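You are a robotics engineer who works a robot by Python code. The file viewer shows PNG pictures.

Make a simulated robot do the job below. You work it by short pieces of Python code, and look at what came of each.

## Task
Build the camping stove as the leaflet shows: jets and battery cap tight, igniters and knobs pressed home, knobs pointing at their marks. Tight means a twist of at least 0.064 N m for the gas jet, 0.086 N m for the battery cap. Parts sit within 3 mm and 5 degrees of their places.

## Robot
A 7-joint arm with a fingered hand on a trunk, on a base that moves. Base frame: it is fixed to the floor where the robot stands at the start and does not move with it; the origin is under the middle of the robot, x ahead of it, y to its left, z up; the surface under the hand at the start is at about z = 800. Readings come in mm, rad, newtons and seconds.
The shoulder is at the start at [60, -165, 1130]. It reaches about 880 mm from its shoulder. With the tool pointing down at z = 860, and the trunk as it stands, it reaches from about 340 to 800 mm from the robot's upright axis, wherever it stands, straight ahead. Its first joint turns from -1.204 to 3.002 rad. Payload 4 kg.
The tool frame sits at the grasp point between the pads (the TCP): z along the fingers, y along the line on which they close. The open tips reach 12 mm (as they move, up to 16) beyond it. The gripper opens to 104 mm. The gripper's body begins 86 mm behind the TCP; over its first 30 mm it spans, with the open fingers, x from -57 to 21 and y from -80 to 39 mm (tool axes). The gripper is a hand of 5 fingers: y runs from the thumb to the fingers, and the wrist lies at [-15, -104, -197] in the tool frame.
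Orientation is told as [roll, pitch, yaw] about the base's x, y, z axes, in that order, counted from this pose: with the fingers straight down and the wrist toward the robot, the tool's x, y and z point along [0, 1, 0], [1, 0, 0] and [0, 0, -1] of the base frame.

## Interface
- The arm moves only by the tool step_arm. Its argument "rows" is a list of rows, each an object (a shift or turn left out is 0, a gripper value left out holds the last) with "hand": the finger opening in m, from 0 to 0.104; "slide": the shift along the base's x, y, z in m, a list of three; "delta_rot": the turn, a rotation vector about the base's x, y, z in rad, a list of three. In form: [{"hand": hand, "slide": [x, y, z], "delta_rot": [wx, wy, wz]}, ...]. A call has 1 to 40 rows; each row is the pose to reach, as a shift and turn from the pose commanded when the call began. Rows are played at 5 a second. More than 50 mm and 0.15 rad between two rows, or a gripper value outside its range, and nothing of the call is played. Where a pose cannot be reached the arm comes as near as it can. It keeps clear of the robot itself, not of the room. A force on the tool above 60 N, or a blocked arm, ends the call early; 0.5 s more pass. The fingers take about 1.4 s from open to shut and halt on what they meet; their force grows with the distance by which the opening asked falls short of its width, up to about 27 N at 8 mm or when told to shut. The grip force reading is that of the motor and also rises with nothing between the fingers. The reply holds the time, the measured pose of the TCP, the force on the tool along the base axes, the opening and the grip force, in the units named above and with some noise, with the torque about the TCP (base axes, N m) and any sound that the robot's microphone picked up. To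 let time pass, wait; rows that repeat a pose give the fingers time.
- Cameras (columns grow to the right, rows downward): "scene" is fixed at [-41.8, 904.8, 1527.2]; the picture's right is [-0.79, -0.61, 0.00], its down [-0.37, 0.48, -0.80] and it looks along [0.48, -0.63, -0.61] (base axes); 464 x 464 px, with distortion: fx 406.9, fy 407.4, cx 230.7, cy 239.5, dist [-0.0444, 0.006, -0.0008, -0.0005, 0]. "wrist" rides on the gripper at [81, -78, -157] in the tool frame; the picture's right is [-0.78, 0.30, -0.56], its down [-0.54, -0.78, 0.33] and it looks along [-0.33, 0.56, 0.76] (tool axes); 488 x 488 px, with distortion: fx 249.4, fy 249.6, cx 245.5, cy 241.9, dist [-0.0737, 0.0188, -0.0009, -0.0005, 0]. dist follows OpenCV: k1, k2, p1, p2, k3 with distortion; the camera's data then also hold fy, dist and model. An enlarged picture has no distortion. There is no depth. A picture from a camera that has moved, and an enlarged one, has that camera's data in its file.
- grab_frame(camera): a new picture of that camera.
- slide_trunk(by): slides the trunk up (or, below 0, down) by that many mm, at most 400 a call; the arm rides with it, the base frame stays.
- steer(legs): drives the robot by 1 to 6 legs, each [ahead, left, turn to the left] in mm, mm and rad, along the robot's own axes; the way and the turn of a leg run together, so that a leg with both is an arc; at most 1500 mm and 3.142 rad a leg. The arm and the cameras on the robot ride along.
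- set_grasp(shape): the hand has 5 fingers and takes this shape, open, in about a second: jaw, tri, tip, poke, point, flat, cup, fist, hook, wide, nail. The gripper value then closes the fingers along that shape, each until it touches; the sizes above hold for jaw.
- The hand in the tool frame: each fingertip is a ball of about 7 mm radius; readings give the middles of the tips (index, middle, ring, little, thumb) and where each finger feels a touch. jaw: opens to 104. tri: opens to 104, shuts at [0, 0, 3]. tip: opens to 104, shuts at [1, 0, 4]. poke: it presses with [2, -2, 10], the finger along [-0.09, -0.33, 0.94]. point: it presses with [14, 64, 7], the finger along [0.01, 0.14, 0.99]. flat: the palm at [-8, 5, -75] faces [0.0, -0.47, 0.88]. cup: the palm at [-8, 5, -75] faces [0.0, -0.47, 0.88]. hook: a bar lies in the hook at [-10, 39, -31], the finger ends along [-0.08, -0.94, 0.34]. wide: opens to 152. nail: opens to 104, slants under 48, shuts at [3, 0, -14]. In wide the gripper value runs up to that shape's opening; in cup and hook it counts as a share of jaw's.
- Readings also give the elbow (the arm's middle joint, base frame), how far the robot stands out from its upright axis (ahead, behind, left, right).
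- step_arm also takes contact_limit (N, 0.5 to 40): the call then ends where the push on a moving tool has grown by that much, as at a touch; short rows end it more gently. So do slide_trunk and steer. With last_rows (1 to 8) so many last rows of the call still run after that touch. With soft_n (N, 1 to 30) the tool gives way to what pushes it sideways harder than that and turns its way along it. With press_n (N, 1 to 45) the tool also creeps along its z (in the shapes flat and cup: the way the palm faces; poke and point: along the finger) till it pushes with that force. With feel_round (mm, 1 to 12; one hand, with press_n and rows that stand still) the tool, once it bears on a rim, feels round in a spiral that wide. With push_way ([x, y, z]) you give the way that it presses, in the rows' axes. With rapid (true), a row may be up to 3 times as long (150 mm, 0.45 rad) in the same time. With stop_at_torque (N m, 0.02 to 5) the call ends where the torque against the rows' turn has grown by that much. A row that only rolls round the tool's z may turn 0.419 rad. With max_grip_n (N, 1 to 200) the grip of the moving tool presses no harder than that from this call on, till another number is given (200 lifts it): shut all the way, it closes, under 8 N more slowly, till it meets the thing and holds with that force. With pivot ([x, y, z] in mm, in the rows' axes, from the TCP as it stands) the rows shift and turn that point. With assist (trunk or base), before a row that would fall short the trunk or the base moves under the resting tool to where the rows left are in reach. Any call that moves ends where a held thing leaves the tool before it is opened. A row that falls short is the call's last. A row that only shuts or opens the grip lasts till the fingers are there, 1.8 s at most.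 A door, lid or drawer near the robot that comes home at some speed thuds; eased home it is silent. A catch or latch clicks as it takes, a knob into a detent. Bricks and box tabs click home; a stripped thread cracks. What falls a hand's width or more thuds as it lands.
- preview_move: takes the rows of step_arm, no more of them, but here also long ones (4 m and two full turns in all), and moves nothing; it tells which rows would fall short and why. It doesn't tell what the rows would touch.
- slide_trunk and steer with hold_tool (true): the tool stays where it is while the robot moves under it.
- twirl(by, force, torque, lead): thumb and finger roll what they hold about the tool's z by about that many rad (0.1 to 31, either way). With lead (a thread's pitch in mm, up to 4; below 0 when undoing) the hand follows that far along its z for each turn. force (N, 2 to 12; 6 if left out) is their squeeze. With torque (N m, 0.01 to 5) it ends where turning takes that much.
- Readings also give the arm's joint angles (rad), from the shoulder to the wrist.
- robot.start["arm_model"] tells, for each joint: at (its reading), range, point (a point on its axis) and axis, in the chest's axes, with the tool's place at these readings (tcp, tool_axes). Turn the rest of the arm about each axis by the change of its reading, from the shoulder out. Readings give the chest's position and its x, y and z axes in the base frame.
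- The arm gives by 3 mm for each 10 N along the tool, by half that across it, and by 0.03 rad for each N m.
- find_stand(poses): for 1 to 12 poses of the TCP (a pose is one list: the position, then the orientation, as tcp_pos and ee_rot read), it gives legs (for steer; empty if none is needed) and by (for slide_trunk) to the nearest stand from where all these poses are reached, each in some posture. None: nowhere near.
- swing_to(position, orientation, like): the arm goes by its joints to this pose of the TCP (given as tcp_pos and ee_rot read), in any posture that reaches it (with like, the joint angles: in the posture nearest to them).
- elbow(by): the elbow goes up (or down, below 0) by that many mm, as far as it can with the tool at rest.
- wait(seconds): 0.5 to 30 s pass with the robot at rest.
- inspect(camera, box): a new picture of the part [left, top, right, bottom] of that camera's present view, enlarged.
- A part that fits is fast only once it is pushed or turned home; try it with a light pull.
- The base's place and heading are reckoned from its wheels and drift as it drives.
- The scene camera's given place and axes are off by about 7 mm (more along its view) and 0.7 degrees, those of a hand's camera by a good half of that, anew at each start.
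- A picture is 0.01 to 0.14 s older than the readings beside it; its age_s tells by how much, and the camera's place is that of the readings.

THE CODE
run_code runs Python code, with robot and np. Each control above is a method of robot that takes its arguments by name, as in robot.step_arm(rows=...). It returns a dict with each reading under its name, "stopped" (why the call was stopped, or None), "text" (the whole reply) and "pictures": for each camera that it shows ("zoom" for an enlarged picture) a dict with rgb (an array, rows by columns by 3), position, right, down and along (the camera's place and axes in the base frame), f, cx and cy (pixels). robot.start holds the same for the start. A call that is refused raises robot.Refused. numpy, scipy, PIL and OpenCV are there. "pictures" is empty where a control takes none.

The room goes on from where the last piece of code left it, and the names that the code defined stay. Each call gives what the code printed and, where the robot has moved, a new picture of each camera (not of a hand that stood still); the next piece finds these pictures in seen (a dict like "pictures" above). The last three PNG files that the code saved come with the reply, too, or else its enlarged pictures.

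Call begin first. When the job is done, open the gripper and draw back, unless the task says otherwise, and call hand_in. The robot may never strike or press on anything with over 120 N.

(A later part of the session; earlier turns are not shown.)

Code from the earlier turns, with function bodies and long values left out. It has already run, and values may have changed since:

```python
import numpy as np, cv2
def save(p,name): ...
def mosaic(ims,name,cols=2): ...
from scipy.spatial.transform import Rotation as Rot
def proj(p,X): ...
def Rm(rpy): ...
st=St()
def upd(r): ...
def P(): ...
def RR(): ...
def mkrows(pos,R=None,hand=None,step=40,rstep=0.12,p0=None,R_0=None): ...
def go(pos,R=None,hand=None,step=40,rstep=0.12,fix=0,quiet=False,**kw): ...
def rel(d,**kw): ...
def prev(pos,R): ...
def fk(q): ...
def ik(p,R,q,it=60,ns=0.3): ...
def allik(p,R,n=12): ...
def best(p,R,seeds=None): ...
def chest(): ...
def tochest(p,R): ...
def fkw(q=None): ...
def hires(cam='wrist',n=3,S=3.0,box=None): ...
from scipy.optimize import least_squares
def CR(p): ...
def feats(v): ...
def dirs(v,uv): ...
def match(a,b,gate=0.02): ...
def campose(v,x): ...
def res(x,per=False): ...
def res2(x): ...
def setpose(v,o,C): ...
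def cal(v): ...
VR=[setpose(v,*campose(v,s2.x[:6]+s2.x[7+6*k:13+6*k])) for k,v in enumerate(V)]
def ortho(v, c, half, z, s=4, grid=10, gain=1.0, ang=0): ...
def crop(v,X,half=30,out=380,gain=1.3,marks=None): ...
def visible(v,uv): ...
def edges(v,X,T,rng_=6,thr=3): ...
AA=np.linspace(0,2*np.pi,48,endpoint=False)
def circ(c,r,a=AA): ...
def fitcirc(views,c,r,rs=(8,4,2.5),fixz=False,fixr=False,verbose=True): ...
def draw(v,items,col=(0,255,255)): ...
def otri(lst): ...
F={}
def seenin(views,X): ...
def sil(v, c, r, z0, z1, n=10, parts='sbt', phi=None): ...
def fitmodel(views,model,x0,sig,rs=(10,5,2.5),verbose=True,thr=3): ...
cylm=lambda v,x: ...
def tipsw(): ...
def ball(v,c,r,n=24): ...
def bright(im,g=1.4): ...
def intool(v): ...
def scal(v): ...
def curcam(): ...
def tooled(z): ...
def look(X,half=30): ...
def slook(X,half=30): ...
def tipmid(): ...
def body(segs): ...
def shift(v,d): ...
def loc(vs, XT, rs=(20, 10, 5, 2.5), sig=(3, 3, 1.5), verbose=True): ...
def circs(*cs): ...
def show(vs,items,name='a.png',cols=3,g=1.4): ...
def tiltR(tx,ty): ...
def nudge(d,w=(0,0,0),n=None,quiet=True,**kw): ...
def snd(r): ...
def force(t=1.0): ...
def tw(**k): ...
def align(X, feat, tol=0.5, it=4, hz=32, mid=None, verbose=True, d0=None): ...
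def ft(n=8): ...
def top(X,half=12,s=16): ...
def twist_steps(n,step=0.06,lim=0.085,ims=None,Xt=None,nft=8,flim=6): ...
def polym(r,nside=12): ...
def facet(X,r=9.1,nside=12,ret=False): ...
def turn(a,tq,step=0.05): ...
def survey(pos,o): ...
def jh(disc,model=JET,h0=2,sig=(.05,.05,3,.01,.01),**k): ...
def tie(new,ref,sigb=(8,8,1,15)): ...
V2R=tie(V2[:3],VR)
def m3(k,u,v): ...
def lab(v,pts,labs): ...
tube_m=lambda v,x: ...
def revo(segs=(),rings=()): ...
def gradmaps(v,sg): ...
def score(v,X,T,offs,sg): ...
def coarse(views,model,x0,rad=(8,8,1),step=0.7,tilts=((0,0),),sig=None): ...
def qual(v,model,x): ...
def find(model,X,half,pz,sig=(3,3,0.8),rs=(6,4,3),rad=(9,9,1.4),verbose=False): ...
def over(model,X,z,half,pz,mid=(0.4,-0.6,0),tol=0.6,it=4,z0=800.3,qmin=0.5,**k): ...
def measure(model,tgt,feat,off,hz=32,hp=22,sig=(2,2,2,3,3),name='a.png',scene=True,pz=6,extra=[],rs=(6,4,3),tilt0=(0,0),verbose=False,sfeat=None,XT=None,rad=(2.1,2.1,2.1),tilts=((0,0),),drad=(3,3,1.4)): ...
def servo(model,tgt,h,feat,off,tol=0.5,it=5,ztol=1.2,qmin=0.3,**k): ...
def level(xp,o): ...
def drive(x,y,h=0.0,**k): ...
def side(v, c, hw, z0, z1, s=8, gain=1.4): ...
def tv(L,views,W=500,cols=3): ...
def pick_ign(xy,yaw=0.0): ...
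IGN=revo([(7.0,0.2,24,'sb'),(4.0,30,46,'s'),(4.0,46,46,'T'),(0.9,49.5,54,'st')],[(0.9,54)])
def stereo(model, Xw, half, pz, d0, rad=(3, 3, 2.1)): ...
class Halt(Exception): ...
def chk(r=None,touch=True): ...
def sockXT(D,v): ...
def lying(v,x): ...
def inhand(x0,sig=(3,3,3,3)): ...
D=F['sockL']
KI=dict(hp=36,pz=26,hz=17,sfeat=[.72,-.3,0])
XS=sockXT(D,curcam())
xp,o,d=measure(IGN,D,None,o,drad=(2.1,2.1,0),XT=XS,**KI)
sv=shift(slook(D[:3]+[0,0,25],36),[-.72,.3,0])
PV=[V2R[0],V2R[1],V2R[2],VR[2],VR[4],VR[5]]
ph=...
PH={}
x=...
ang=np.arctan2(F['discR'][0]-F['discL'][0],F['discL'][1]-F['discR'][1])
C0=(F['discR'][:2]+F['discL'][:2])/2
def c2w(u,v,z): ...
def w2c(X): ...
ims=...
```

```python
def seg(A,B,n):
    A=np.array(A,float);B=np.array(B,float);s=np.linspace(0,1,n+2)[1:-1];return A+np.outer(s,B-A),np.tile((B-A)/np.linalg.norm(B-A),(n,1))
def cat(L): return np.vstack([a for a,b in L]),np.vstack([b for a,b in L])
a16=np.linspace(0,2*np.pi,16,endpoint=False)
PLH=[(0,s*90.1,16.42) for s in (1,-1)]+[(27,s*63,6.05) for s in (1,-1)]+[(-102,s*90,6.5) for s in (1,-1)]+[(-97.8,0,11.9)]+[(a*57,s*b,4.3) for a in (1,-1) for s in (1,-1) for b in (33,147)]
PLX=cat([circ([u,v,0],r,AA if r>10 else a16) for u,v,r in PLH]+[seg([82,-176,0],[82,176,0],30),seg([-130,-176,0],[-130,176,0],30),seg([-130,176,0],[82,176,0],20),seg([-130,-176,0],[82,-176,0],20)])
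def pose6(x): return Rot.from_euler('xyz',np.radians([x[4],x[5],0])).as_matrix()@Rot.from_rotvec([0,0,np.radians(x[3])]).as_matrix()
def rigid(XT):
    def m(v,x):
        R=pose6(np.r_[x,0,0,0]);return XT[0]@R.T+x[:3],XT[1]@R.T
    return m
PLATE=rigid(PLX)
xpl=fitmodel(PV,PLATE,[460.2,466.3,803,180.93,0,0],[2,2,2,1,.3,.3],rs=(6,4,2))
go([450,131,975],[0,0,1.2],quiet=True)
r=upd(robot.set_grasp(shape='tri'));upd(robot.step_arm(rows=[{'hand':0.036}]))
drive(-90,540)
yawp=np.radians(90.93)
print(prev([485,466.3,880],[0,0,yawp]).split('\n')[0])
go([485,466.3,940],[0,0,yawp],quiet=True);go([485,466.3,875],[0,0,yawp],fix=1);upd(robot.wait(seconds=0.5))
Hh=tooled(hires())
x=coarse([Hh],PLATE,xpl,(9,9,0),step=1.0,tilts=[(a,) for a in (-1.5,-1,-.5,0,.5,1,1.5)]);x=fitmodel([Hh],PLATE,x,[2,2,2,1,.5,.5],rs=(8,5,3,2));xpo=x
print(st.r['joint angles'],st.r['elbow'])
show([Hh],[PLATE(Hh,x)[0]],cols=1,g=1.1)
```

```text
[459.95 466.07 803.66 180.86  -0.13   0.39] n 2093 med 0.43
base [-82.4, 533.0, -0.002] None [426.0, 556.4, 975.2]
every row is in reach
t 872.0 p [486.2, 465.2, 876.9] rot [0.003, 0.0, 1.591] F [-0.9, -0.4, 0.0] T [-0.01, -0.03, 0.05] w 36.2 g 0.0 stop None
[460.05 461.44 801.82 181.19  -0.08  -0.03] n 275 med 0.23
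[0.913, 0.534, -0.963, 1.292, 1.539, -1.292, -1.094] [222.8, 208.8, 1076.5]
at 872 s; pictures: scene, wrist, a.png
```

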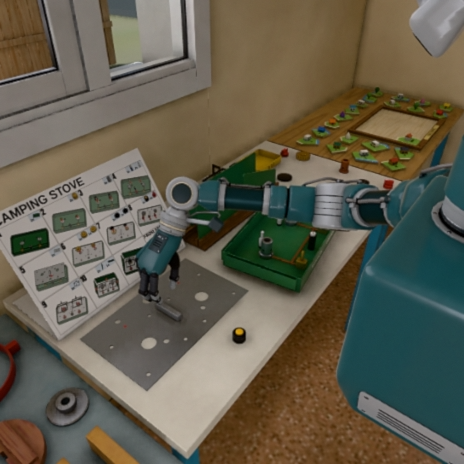

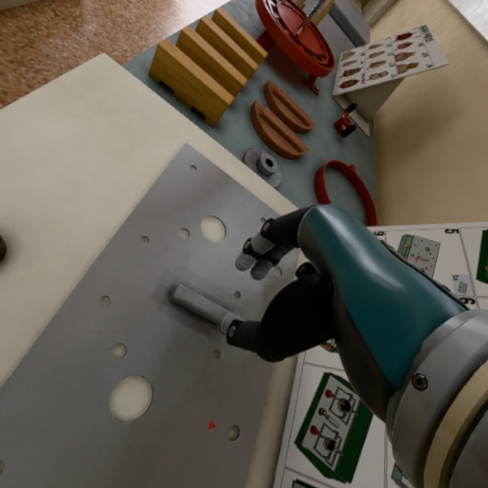

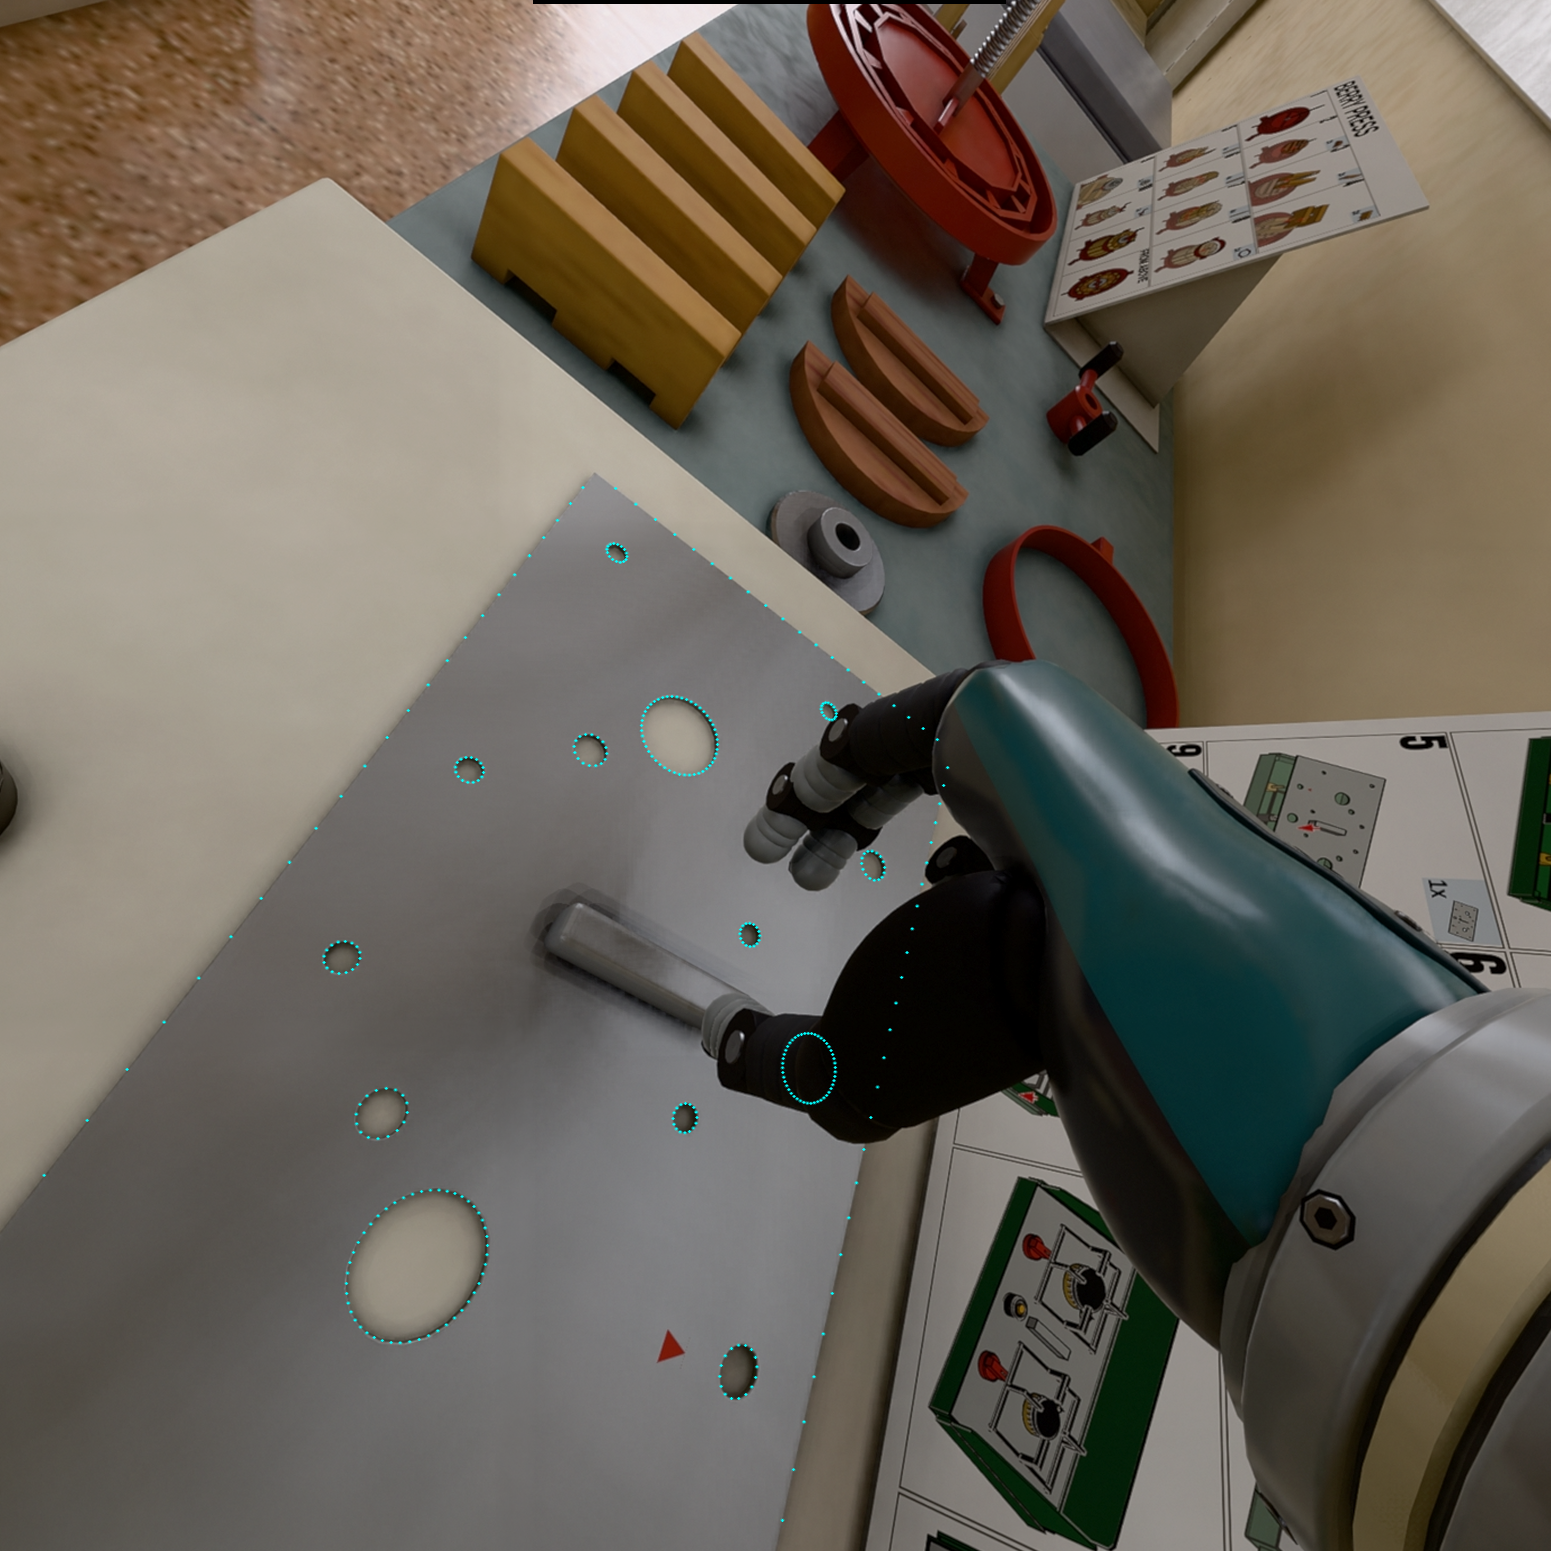

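```python
def rect(u0,u1,vv,z,n=24): return [seg([u0,-vv,z],[u0,vv,z],n),seg([u1,-vv,z],[u1,vv,z],n),seg([u0,vv,z],[u1,vv,z],n*2//3),seg([u0,-vv,z],[u1,-vv,z],n*2//3)]
CSX=cat(rect(-133.7,85.5,179.9,852)+rect(-131.1,83.0,177.4,852)+[circ([0,s*90,862.3],9.6) for s in (1,-1)]+[circ([-102,s*90,865],2.6,a16) for s in (1,-1)]+[circ([-98,0,856.5],10.4,a16)])
CASE=rigid(CSX)
XC=np.r_[C0,0,np.degrees(ang),0,0]
yawc=ang-np.pi/2
pc=c2w(-24.5,0,0)
go([420,400,960],[0,0,yawp],quiet=True)
go([390,250,950],[0,0,0.3],quiet=True);print(st.r['joint angles'],st.r['elbow'])
go([pc[0],pc[1],930],[0,0,yawc],fix=1);print(st.r['joint angles'],st.r['elbow'])
print(prev([pc[0],pc[1],860],[0,0,yawc]).split('\n')[0])
go([pc[0],pc[1],895],[0,0,yawc],fix=1);print(st.r['joint angles'],st.r['elbow']);upd(robot.wait(seconds=0.5))
Hc=tooled(hires())
def fitcase(Hc,x0,rad=(9,9,0),model=None):
    model=model or CASE
    x=coarse([Hc],model,x0,rad,step=1.0,tilts=[(a,) for a in (-1,-.5,0,.5,1)]);x=fitmodel([Hc],model,x,[2,2,2,1,.01,.01],rs=(6,4,2.5));return x
xco=fitcase(Hc,XC);print(xco-XC)
show([Hc],[CASE(Hc,xco)[0]],cols=1,g=1.3)
```

```text
[0.51, 1.388, -0.735, 2.089, 1.056, -0.86, 0.45] [28.4, 33.8, 1188.0]
t 880.5 p [410.4, 60.1, 931.2] rot [-0.008, -0.006, -1.418] F [0.5, -0.4, 0.1] T [-0.03, 0.01, 0.01] w 36.1 g 0.1 stop None
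[0.585, 1.138, -0.663, 1.712, 0.571, -1.735, 1.747] [74.6, 59.7, 1131.2]
every row is in reach
t 881.9 p [409.2, 61.6, 895.4] rot [-0.004, 0.0, -1.416] F [-0.2, 0.0, 0.2] T [0.01, 0.02, -0.01] w 36.1 g 0.0 stop None
[0.555, 1.124, -0.714, 1.674, 0.552, -1.656, 1.789] [72.9, 63.6, 1124.6]
[437.13  58.36  -0.63   9.04   0.    -0.01] n 188 med 0.26
[ 3.8  -6.49 -0.63  0.32  0.   -0.01]
at 882 s; pictures: scene, wrist, a.png
```

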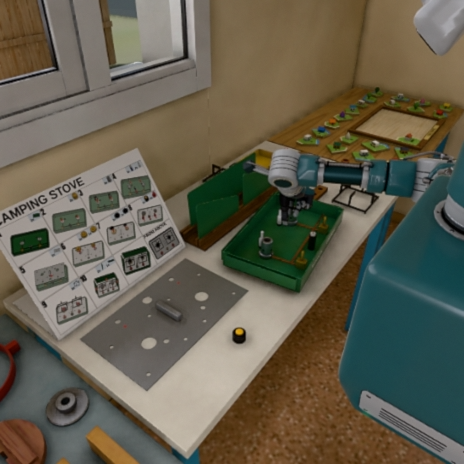

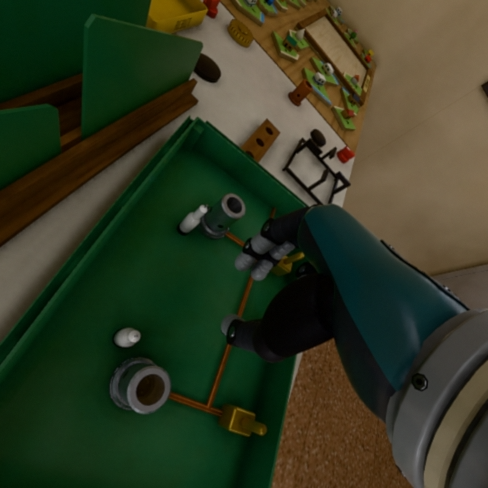

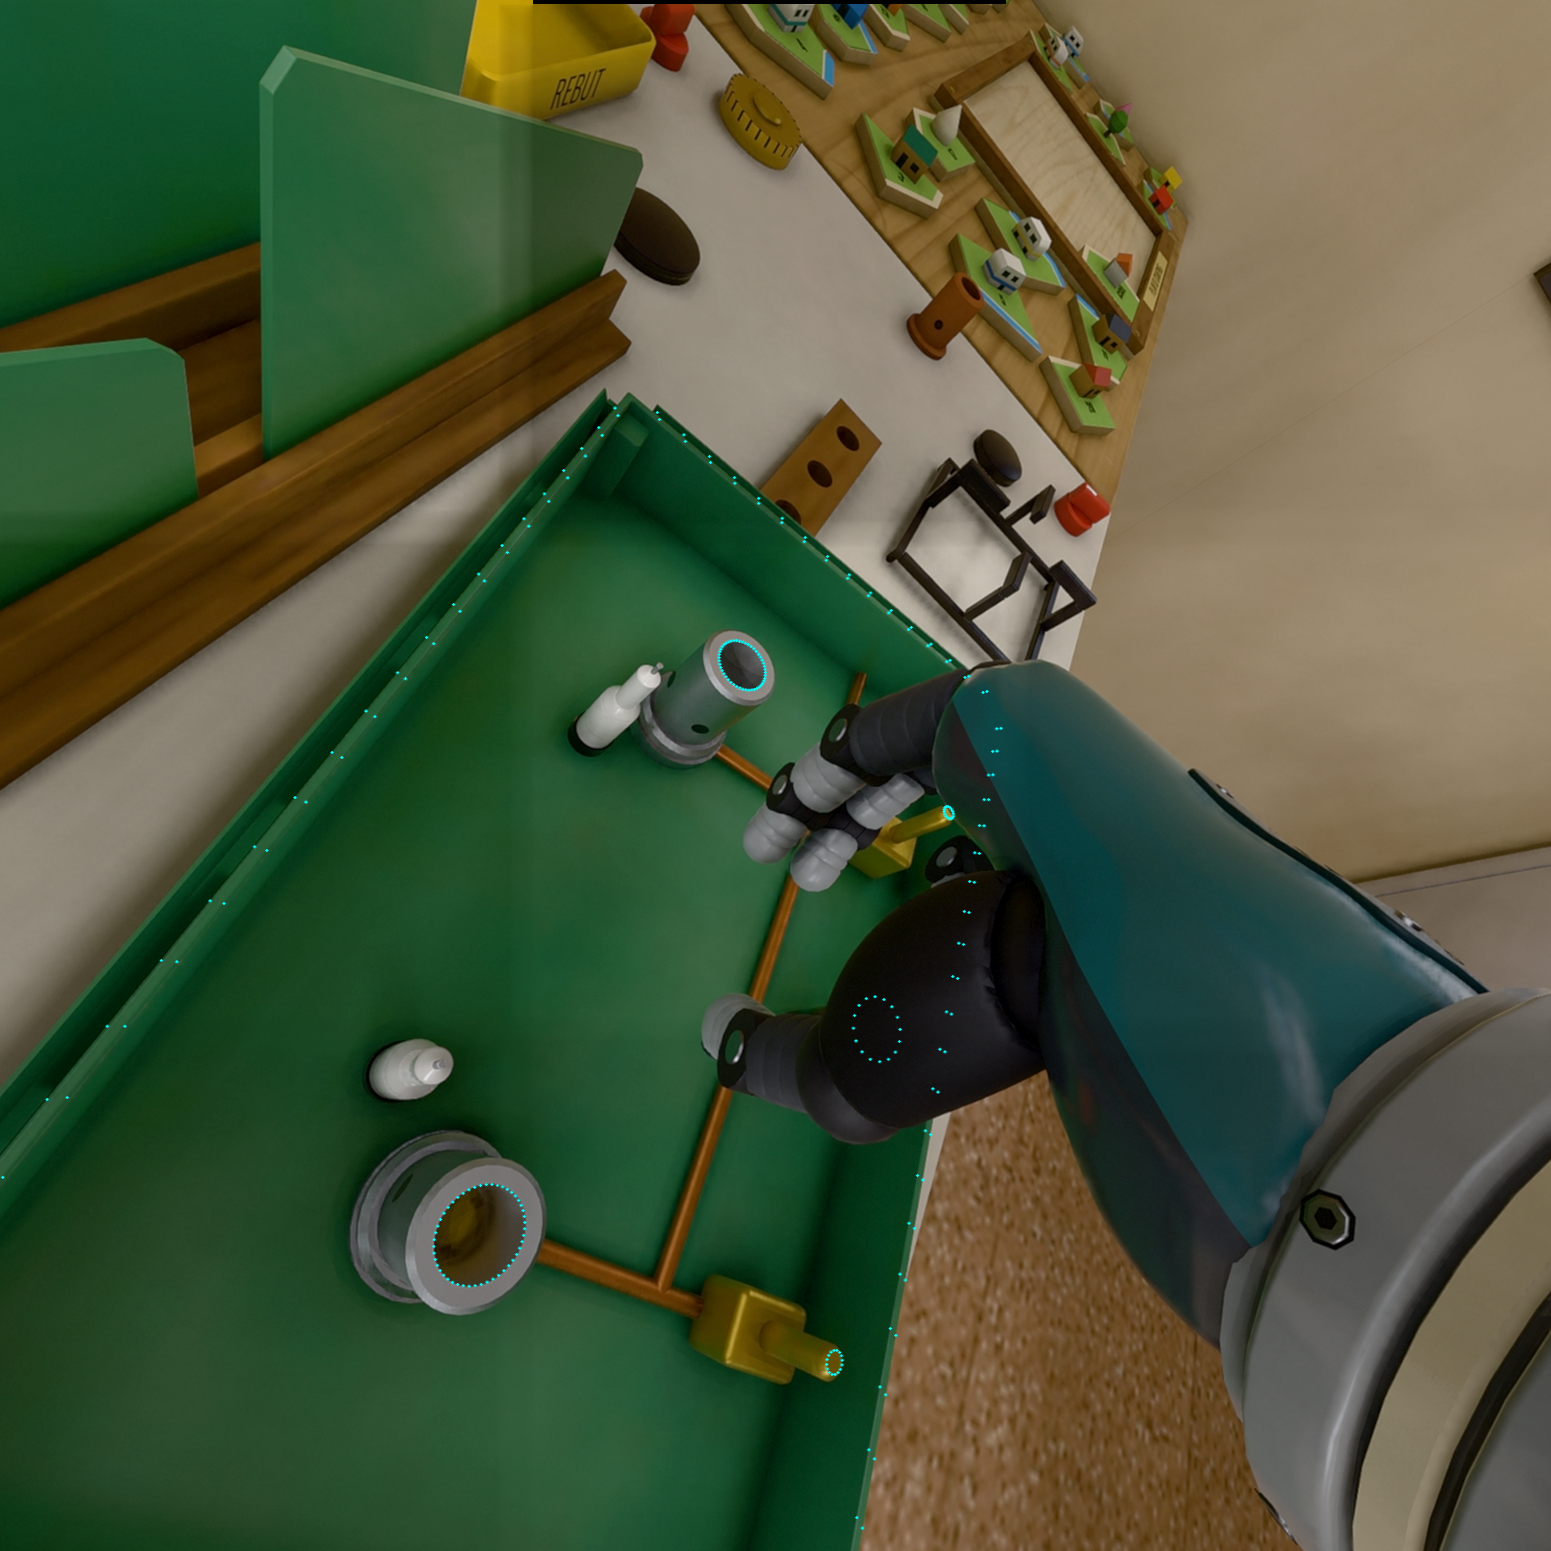

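```python
go([pc[0],pc[1],940],[0,0,yawc],quiet=True);go([390,250,950],[0,0,0.3],quiet=True);go([440,420,940],[0,0,yawp],quiet=True)
def handle(x): return x[:3]+pose6(x)@np.array([-24.5,0,13.2])
yw=np.radians(xpo[3]-90)
go(handle(xpo)+[0,0,40],[0,0,yw],fix=1,quiet=True);go(handle(xpo)+[0,0,16],[0,0,yw],fix=1)
def fitplate(x0,rad=(3,3,2),sig=(2,2,2,1,1,1),tl=(0,),H=None):
    upd(robot.wait(seconds=0.5));H=H or tooled(hires());x=coarse([H],PLATE,x0,rad,step=1.0,tilts=[(a,) for a in tl]);x=fitmodel([H],PLATE,x,sig,rs=(8,5,3,2));return x,H
xpo,Hh=fitplate(xpo);e=handle(xpo)-P();print(e,xpo[3]-90-np.degrees(st.r['ee_rot'][2]))
nudge(e,contact_limit=4,quiet=False)
xpo,Hh=fitplate(xpo);e=handle(xpo)-P();print(e,xpo[3]-90-np.degrees(st.r['ee_rot'][2]))
if np.linalg.norm(e)>1.5: nudge(e,contact_limit=4,quiet=False)
upd(robot.step_arm(rows=[{'hand':0.022}]));r=upd(robot.step_arm(rows=[{'hand':0.0}]*2,max_grip_n=20));force(1.5);print(st.r.get('touch'),st.r['gripper_force'],st.r['width'],st.r['mean force'])
nudge([0,0,8],n=8,quiet=False);f,t=ft(6);print(f,t,st.r.get('touch'),st.r['gripper_force'])
x,Hh=fitplate(xpo+[0,0,6,0,0,0],rad=(3,3,5),sig=(2,2,2,1,2,2))
show([Hh],[PLATE(Hh,x)[0]],cols=1,g=1.1)
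```

```text
t 892.5 p [484.9, 462.0, 829.9] rot [0.004, -0.002, 1.584] F [-0.3, 0.5, -0.1] T [0.01, -0.03, 0.01] w 36.1 g 0.1 stop None
[461.56 462.09 801.77 181.22   0.07  -0.06] n 252 med 0.24
[  1.24   0.8  -14.91] 0.4612108713995582
t 894.1 p [482.7, 463.1, 815.6] rot [0.006, -0.001, 1.584] F [0.4, 0.1, -0.1] T [0.04, -0.04, 0.0] w 36.1 g 0.0 stop None
[459.31 462.36 801.77 181.21   0.07  -0.07] n 252 med 0.24
[ 0.99 -0.33 -0.7 ] 0.45261339555791835
[[8.6, 5.6, 4.2], [-8.1, 6.1, 4.4], None, None, [0.3, -7.7, 3.4]] 20.3 7.3 [0.54, -0.1, -0.11]
t 900.4 p [482.7, 463.0, 823.8] rot [0.004, -0.002, 1.584] F [0.8, -0.2, -5.1] T [0.02, 0.0, -0.02] w 6.6 g 20.3 stop None
[ 0.05 -0.06 -4.91] [-0.    0.01  0.01] [[8.8, 6.4, 4.4], [-8.6, 5.9, 3.5], None, None, [0.0, -7.7, 3.2]] 20.2
[458.97 462.12 809.74 180.57  -1.07   1.42] n 237 med 0.3
at 904 s; pictures: scene, wrist, a.png
```

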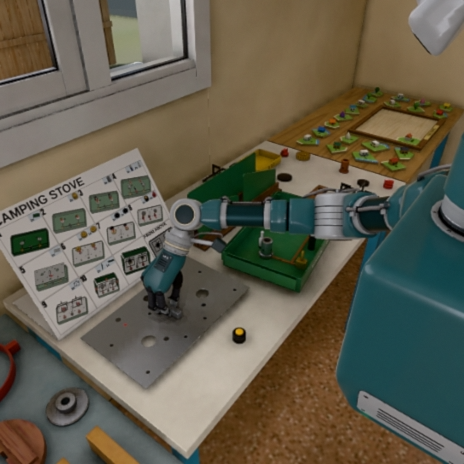

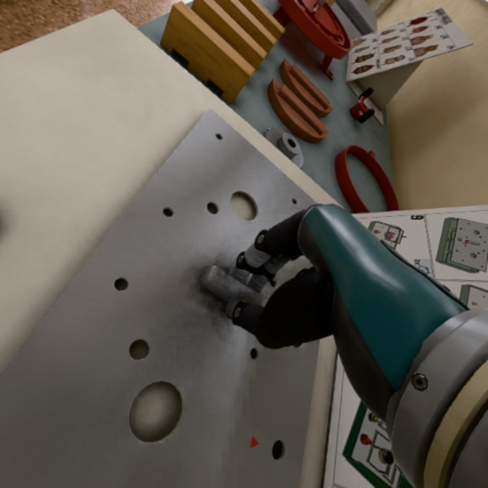

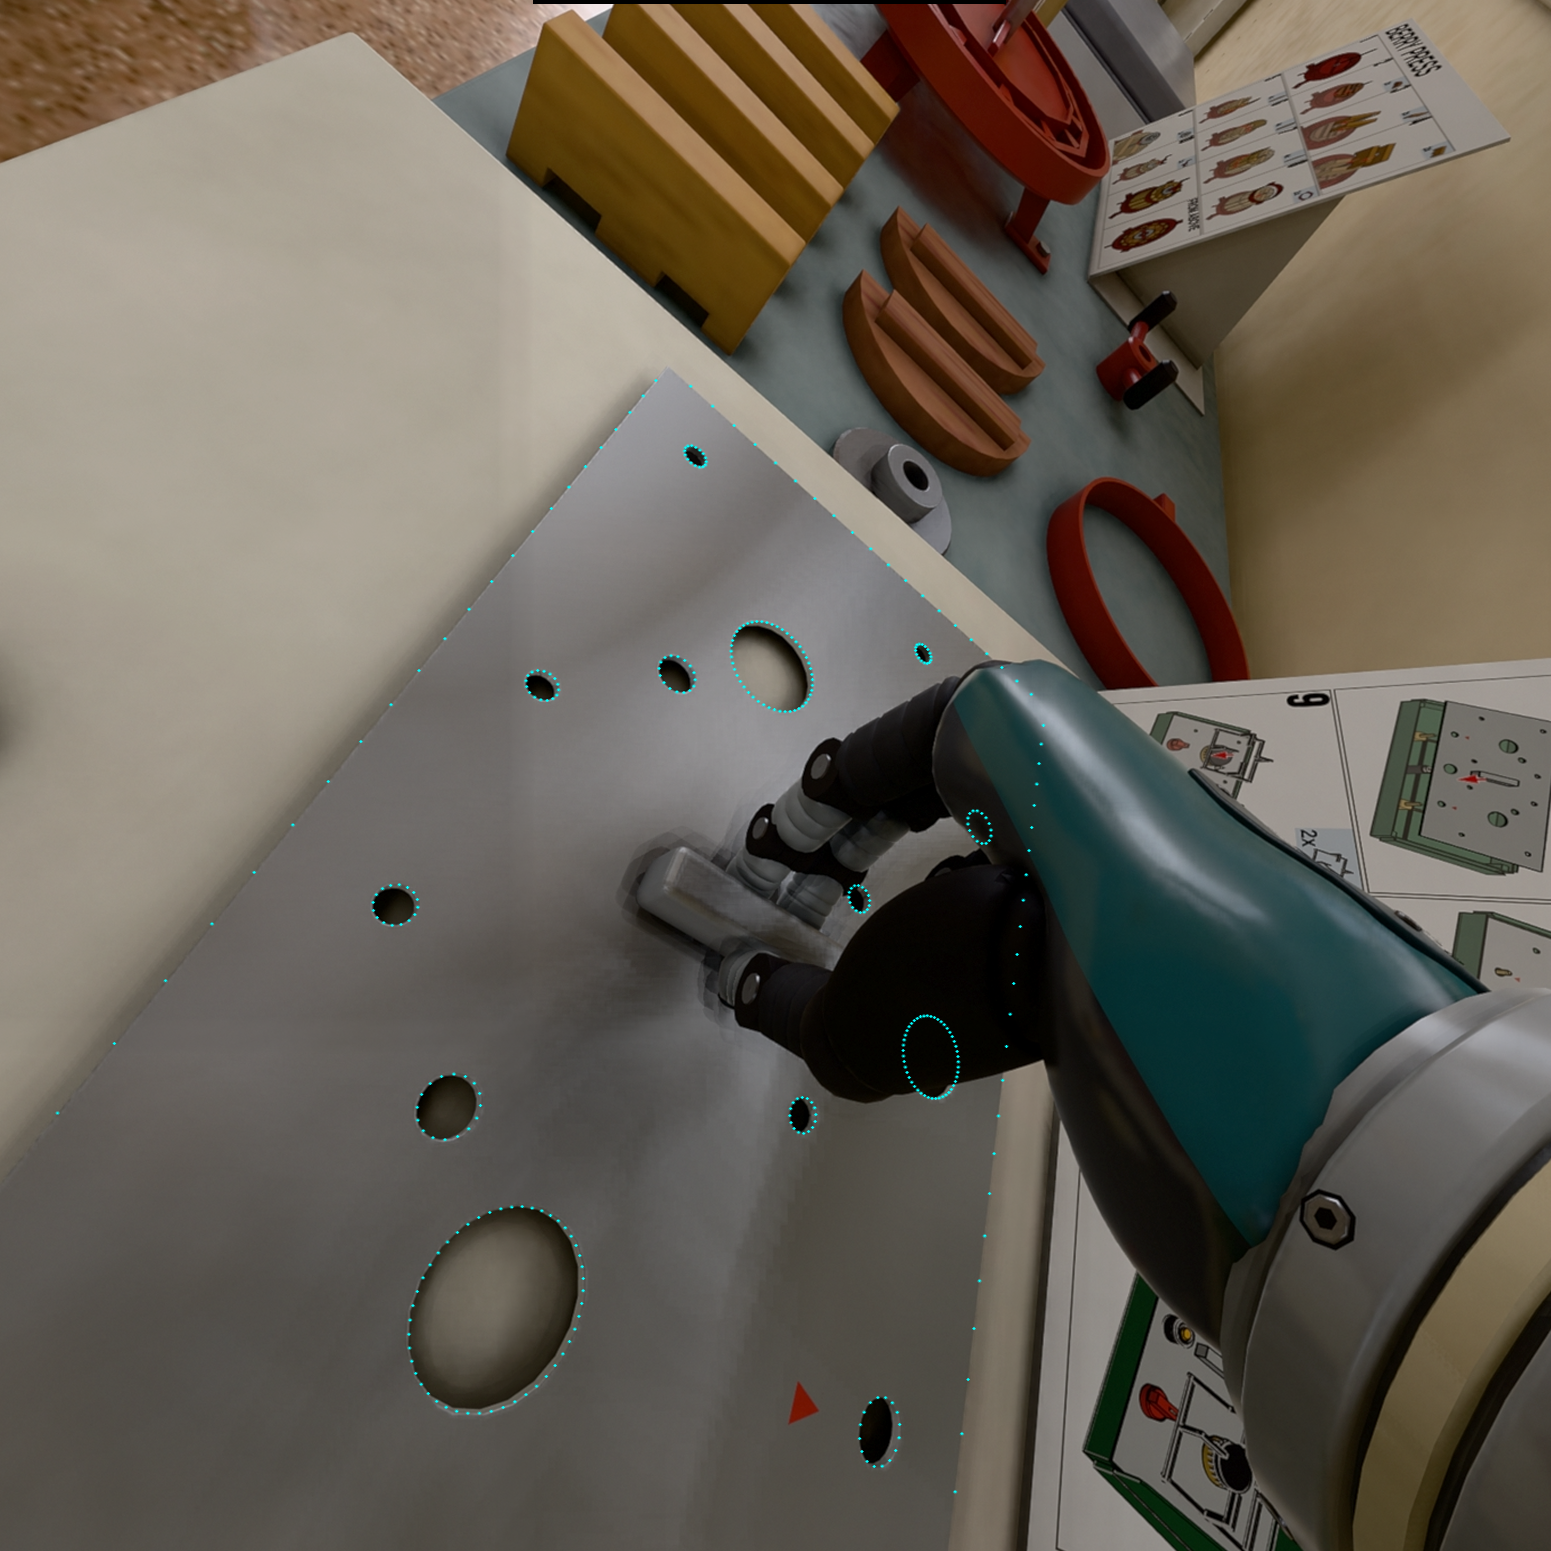

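```python
def toT(x):
    R=RR();return R.T@(x[:3]-P()),R.T@pose6(x)
def fromT(T,p=None,R=None):
    p=P() if p is None else p;R=RR() if R is None else R
    M=R@T[1];n=M[:,2];tx,ty=np.arctan2(-n[1],np.hypot(n[0],n[2])),np.arctan2(n[0],n[2])
    Rt=Rot.from_euler('xyz',[tx,ty,0]).as_matrix();Z=Rt.T@M
    return np.r_[p+R@T[0],np.degrees(np.arctan2(Z[1,0],Z[0,0])),np.degrees(tx),np.degrees(ty)]
TP=toT(x);print(TP[0],fromT(TP))
upd(robot.wait(seconds=12));x,Hh=fitplate(fromT(TP),sig=(2,2,2,1,1,1));TP2=toT(x);print(TP2[0],np.degrees(Rot.from_matrix(TP2[1]@TP[1].T).as_rotvec()));TP=TP2
assert np.linalg.norm(TP2[0]-TP[0])<1
chk(nudge([0,0,24],n=6));chk(go([470,460,900],step=12,quiet=True));chk(go([400,400,960],[0,0,yawp],step=15))
x,Hh=fitplate(fromT(TP),sig=(2,2,2,1,1,1),tl=(-1,0,1));TP2=toT(x);print(TP2[0],np.degrees(Rot.from_matrix(TP2[1]@TP[1].T).as_rotvec()));TP=TP2
save({'rgb':np.zeros((8,8,3))},'a.png')
```

```text
[23.66 -0.4  13.8 ] [ 458.97  462.12  809.74 -179.43   -1.07    1.42]
[ 458.49  463.26  808.29 -179.56   -1.93    0.31] n 23 med 0.23
[25.1   1.06 14.5 ] [ 0.48 -0.75  0.12]
t 921.7 p [400.0, 401.3, 957.1] rot [0.005, -0.005, 1.594] F [0.1, 0.5, -5.2] T [0.02, 0.05, 0.01] w 7.3 g 20.2 stop None
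    ['touch: [[8.7, 5.9, 4.0], [-14.1, 7.2, 4.2], -, -, [-3.9, -7.7, 2.8]]']
[ 378.23  400.4   942.28 -176.95   -0.32    1.18] n 52 med 0.5
[21.82 -0.66 15.23] [-1.09  0.6  -2.01]
at 922 s; pictures: scene, wrist, a.png
```

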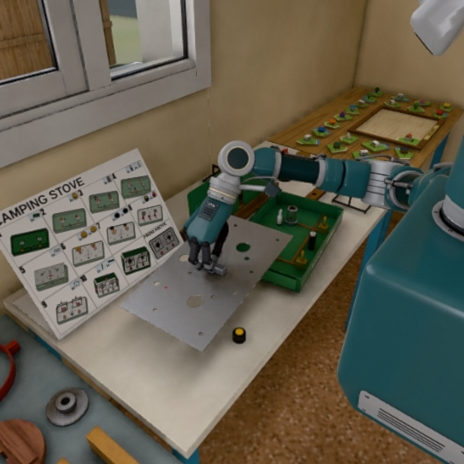

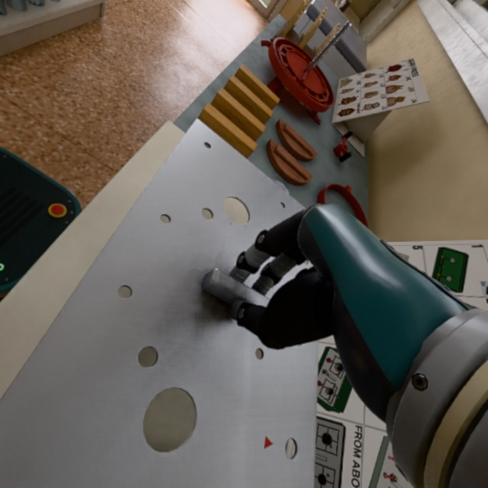

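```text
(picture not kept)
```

```python
print(st.r['fingertips'],st.r['touch'])
c=dict(Hh,rgb=draw(Hh,[PLATE(Hh,x)[0]]))
save(c,'a.png')
```

```text
[[8.8, 10.1, 4.5], [-14.6, 11.0, 4.0], [-24.2, -3.5, -66.2], [-37.2, -6.0, -69.5], [-4.3, -13.5, 2.9]] [[9.1, 5.9, 4.6], [-15.3, 7.6, 2.8], None, None, [-4.5, -8.1, 2.9]]
at 922 s; pictures: a.png
```

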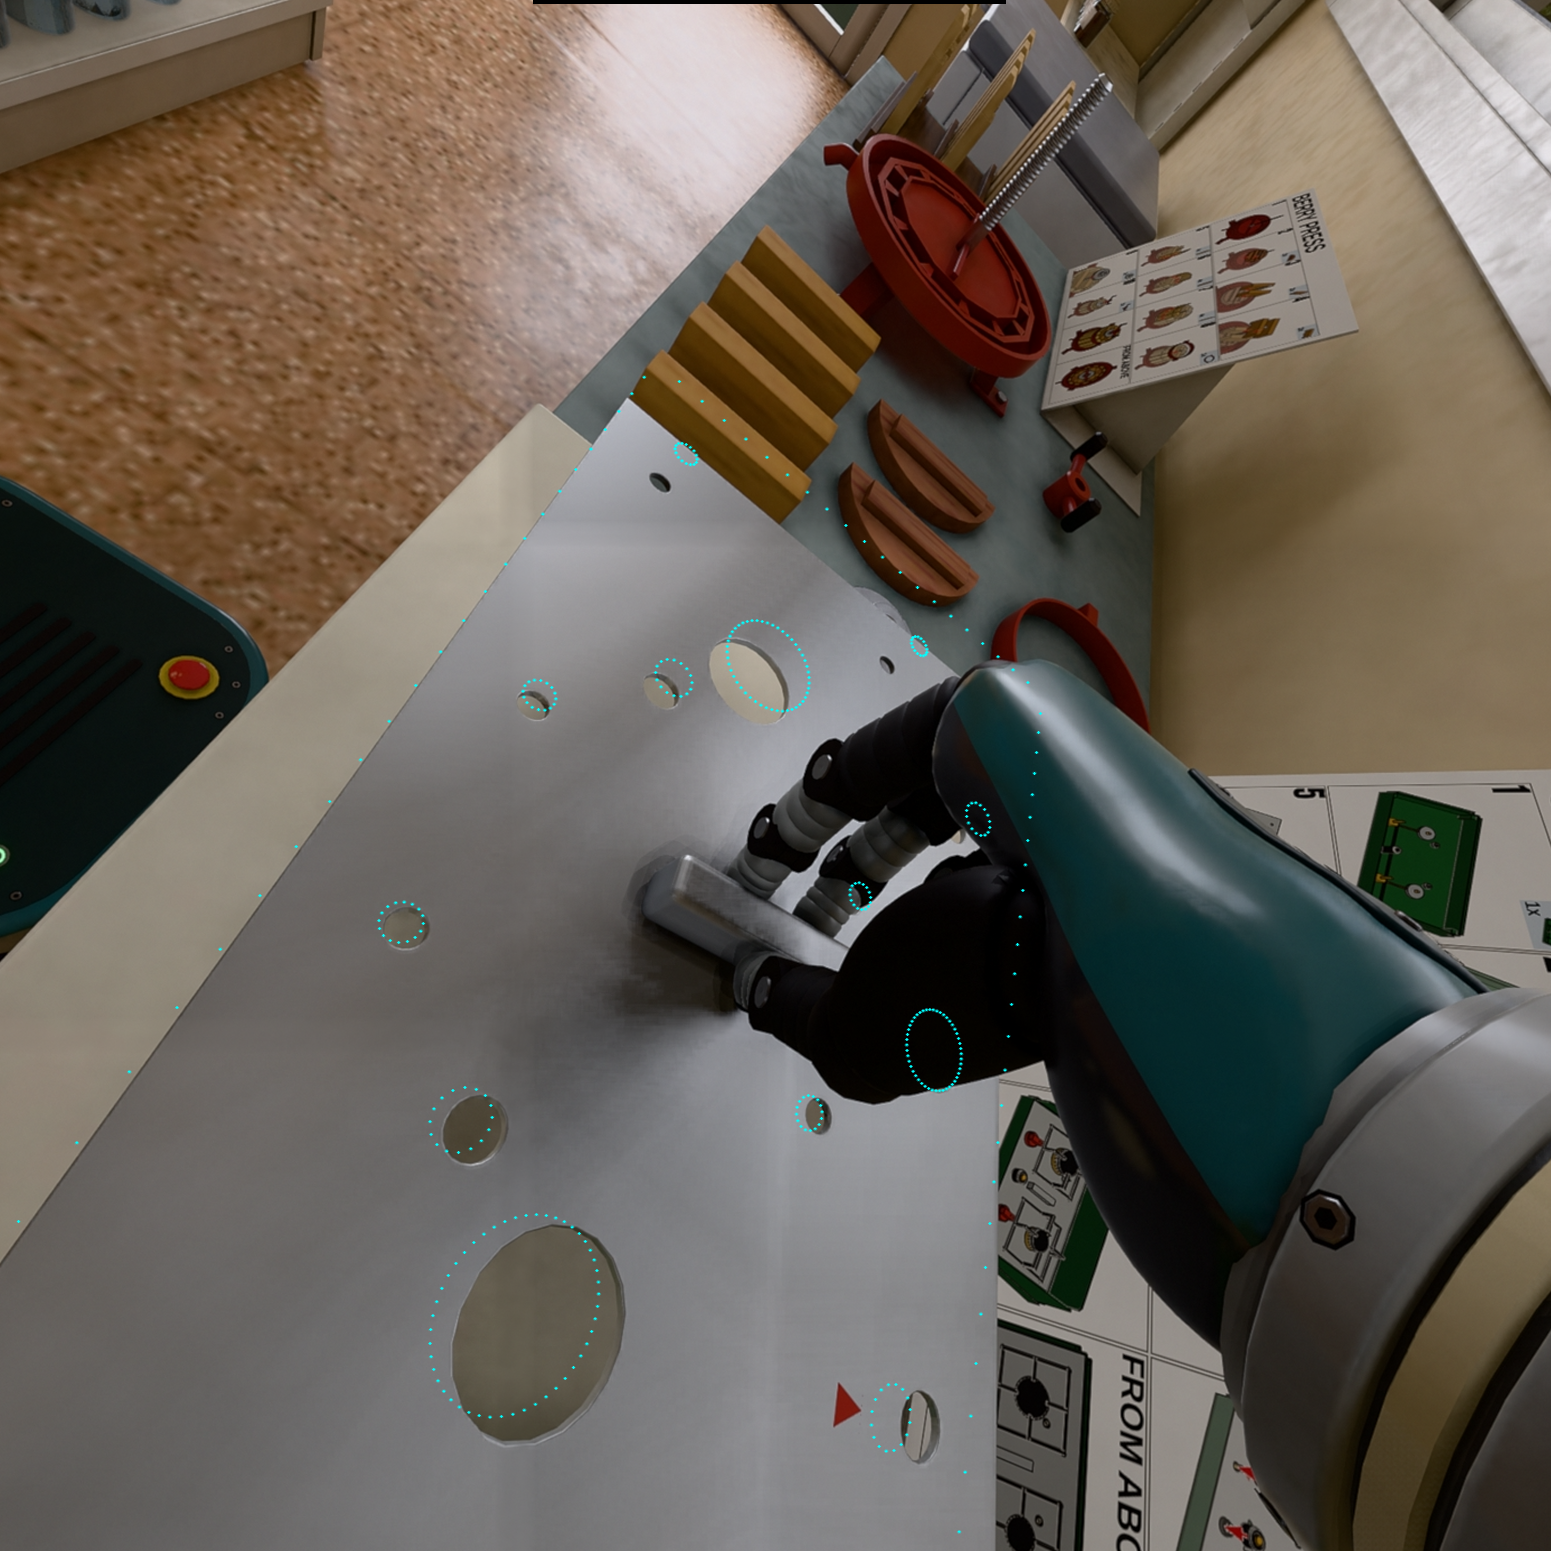

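```python
uv=np.array([(749,681),(538,1334),(661,691),(475,1130),(534,705),(406,928),(660,482),(818,1116),(887,664),(920,1427)],float)
XY=np.array([(0,-90.1),(0,90.1),(27,-63),(27,63),(57,-33),(57,33),(57,-147),(-57,33),(-57,-147),(-102,90)],float);XY=np.c_[XY,np.zeros(len(XY))]
x=least_squares(lambda x:(proj(Hh,XY@pose6(x).T+x[:3])-uv).ravel(),x).x;x=fitmodel([Hh],PLATE,x,(2,2,2,1,1,1),rs=(6,4,2));TP=toT(x);print(TP[0])
def track(H,x0,model=None,rs=(40,25,15,8,5,3,2),sig=(3,3,3,3,3,3)):
    return fitmodel([H],model or PLATE,x0,sig,rs=rs,thr=2.5)
for i in range(2):
    upd(robot.wait(seconds=4));Hh=tooled(hires());x=track(Hh,fromT(TP));TP=toT(x);print(TP[0],st.r['touch'],st.r['gripper_force'])
save({'rgb':np.zeros((8,8,3))},'a.png')
```

```text
[ 378.94  399.29  942.23 -176.23   -6.57    1.76] n 241 med 0.27
[21.12 -1.79 15.27]
[ 378.97  400.59  942.09 -181.02   -2.49    1.8 ] n 226 med 0.3
[21.17 -0.59 15.42] [[8.1, 4.5, 2.9], [-14.4, 3.8, 3.4], None, None, [-3.8, -9.4, 2.7]] 20.0
[379.53 400.96 942.11 178.21  -3.08   1.59] n 220 med 0.26
[20.6  -0.24 15.4 ] [[7.7, 6.3, 2.5], [-15.2, 3.1, 3.6], None, None, [-4.2, -9.5, 2.3]] 20.3
at 930 s; pictures: scene, wrist, a.png
```

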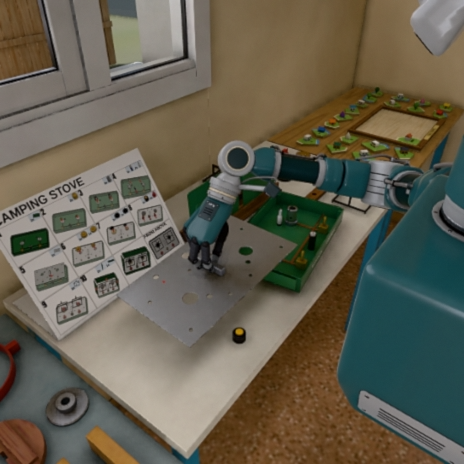

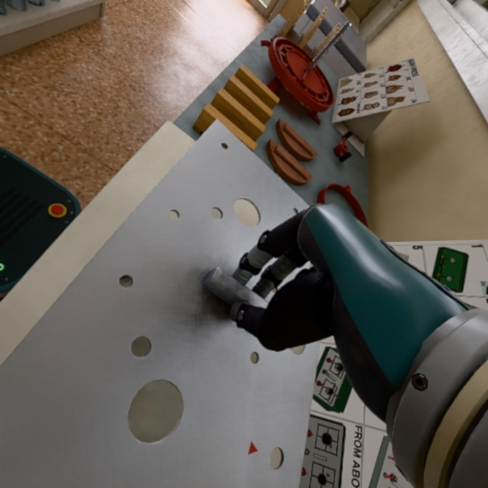

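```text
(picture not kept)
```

```python
chk(go([470,460,900],[0,0,yawp],step=15,quiet=True));chk(go([478,464,845],step=10,quiet=True))
r=nudge([0,0,-34],n=17,contact_limit=4,quiet=False);print(force(),st.r['touch'])
for i in range(6):
    f=force(0.6)
    if f[2]>-1: break
    nudge([0,0,-2.5],n=2)
print(f,P())
upd(robot.step_arm(rows=[{'hand':0.016},{'hand':0.026},{'hand':0.036}]));nudge([0,0,24]);rel([0,0,30],quiet=True)
upd(robot.wait(seconds=0.5));Hh=tooled(hires());x=coarse([Hh],PLATE,[455,464,801.8,180,0,0],(12,9,0),step=1.5,tilts=[(a,) for a in np.arange(-6,6.1,1)]);xpo=fitmodel([Hh],PLATE,x,[2,2,2,1,.5,.5],rs=(12,8,5,3,2))
r=upd(robot.set_grasp(shape='jaw'))
for h in (0.036,0.02,0.036):
    r=upd(robot.step_arm(rows=[{'hand':h}]*2));print(r['fingertips'])
save({'rgb':np.zeros((8,8,3))},'a.png')
```

```text
t 938.1 p [476.6, 466.3, 818.0] rot [-0.003, -0.001, 1.585] F [-0.1, 1.1, -3.3] T [0.05, -0.03, 0.0] w 9.0 g 20.0 stop stopped in row 17: the force on the tool changed by as much as was asked; the commanded pose now lies on the row's line, as far along as the tool got
[-0.01  0.5  -3.11] [[7.1, 5.3, 3.2], [-14.0, 3.3, 2.2], None, None, [-3.8, -8.6, 3.5]]
[-0.34  0.82  2.52] [476.6 466.  817.6]
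[458.66 464.96 801.62 179.25  -0.05  -0.1 ] n 258 med 0.23
[[5.6, 25.4, 4.4], [-11.1, 25.4, 3.7], [-26.6, 26.4, 0.8], [-42.8, 28.2, -11.9], [-0.3, -25.8, 3.2]]
[[5.8, 16.5, 3.2], [-11.7, 16.8, 4.4], [-27.4, 17.9, 1.0], [-42.2, 19.9, -11.7], [-0.7, -17.9, 2.9]]
[[5.7, 24.9, 3.9], [-10.8, 25.4, 4.1], [-26.9, 25.7, 0.8], [-43.0, 28.2, -11.9], [-0.5, -26.5, 2.5]]
at 952 s; pictures: scene, wrist, a.png
```

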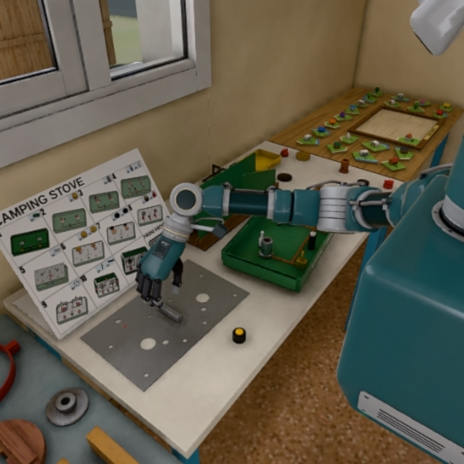

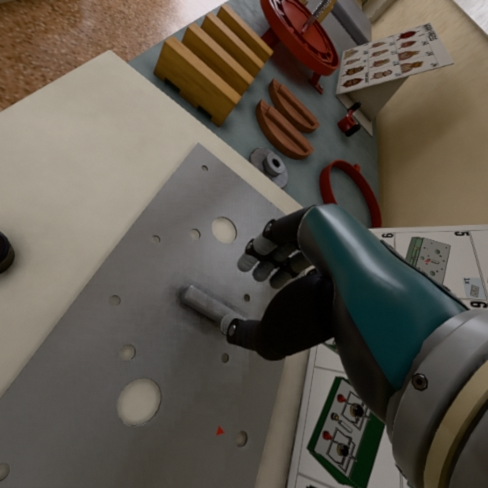

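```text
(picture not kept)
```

```python
def grab_plate(xpo,shift_=0,force_=14,opening=0.0):
    yw=np.radians(xpo[3]-90);R=Rm([0,0,yw]);h=lambda x:handle(x)+R@np.array([shift_,0,0])
    go(h(xpo)+[0,0,16],R,fix=1,quiet=True)
    for i in range(3):
        upd(robot.wait(seconds=0.5));H=tooled(hires());xpo=track(H,xpo,rs=(15,8,5,3,2),sig=(2,2,2,1,.5,.5));e=h(xpo)-P()
        if np.linalg.norm(e)<1.3: break
        nudge(e,[0,0,np.radians(xpo[3]-90)-st.r['ee_rot'][2]],contact_limit=4)
    upd(robot.step_arm(rows=[{'hand':0.022}]));r=upd(robot.step_arm(rows=[{'hand':opening}]*2,max_grip_n=force_));force(1.5);print(st.r.get('touch'),st.r['gripper_force'],st.r['width'],st.r['mean force'])
    return xpo
def watch(TP,n=4,dt=3):
    for i in range(n):
        upd(robot.wait(seconds=dt));H=tooled(hires());x=track(H,fromT(TP));TP=toT(x);print('   ',TP[0],[t and t[:2] for t in st.r['touch']],st.r['gripper_force'],st.r['mean force'])
    return TP
xpo=grab_plate(xpo,3,15)
TP=toT(xpo);nudge([0,0,9],n=6,quiet=False)
TP=watch(TP,6)
save({'rgb':bright(look(P(),50)['rgb'])},'a.png')
```

```text
[458.4  465.27 801.5  179.18  -0.02  -0.08] n 250 med 0.24
[458.55 465.2  802.59 179.18  -0.    -0.09] n 253 med 0.24
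[458.81 464.84 801.99 179.32   0.09  -0.05] n 255 med 0.23
[[6.4, 8.3, 3.2], [-11.3, 9.4, 4.1], [-28.7, 8.6, -0.2], None, [-0.1, -4.7, 1.2]] 15.3 15.6 [-0.65, 0.38, 0.86]
t 961.8 p [478.8, 463.8, 822.5] rot [0.003, -0.002, 1.554] F [-0.1, -0.1, -4.4] T [-0.05, 0.01, -0.01] w 14.2 g 14.8 stop None
[457.91 466.65 809.06 178.97  -0.6    2.24] n 238 med 0.28
    [21.3   2.55 13.31] [[5.8, 8.9], [-11.2, 9.6], [-26.9, 8.9], None, [1.0, -5.3]] 14.8 [-0.09, 0.22, -4.91]
[457.56 467.36 809.17 176.65  -0.14   2.76] n 227 med 0.32
    [21.66  3.25 13.2 ] [[5.6, 9.3], [-11.4, 7.5], [-26.7, 7.3], None, [0.7, -5.0]] 15.4 [-0.04, -0.12, -4.75]
[457.83 467.51 807.22 175.95   0.37   2.47] n 205 med 0.57
    [21.39  3.4  15.05] [[5.7, 9.0], [-11.0, 8.5], [-27.3, 7.1], None, [0.9, -6.0]] 15.1 [-0.05, 0.07, -4.72]
[458.16 467.2  807.45 176.92   0.32   2.4 ] n 198 med 0.47
    [21.06  3.09 15.02] [[5.7, 9.2], [-10.6, 8.9], [-26.4, 7.0], None, [-0.1, -6.2]] 14.7 [-0.08, -0.1, -4.87]
[458.24 467.13 807.19 177.     0.34   2.23] n 199 med 0.47
    [20.97  3.03 15.18] [[6.5, 9.1], [-11.0, 8.3], [-27.3, 7.1], None, [0.2, -6.0]] 14.7 [0.0, -0.1, -4.72]
[458.31 467.23 808.65 176.97  -0.4    2.34] n 226 med 0.3
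    [20.91  3.14 13.72] [[6.3, 8.2], [-10.9, 7.8], [-26.8, 7.7], None, [-0.2, -6.6]] 15.4 [0.07, 0.07, -4.79]
at 980 s; pictures: scene, wrist, a.png
```

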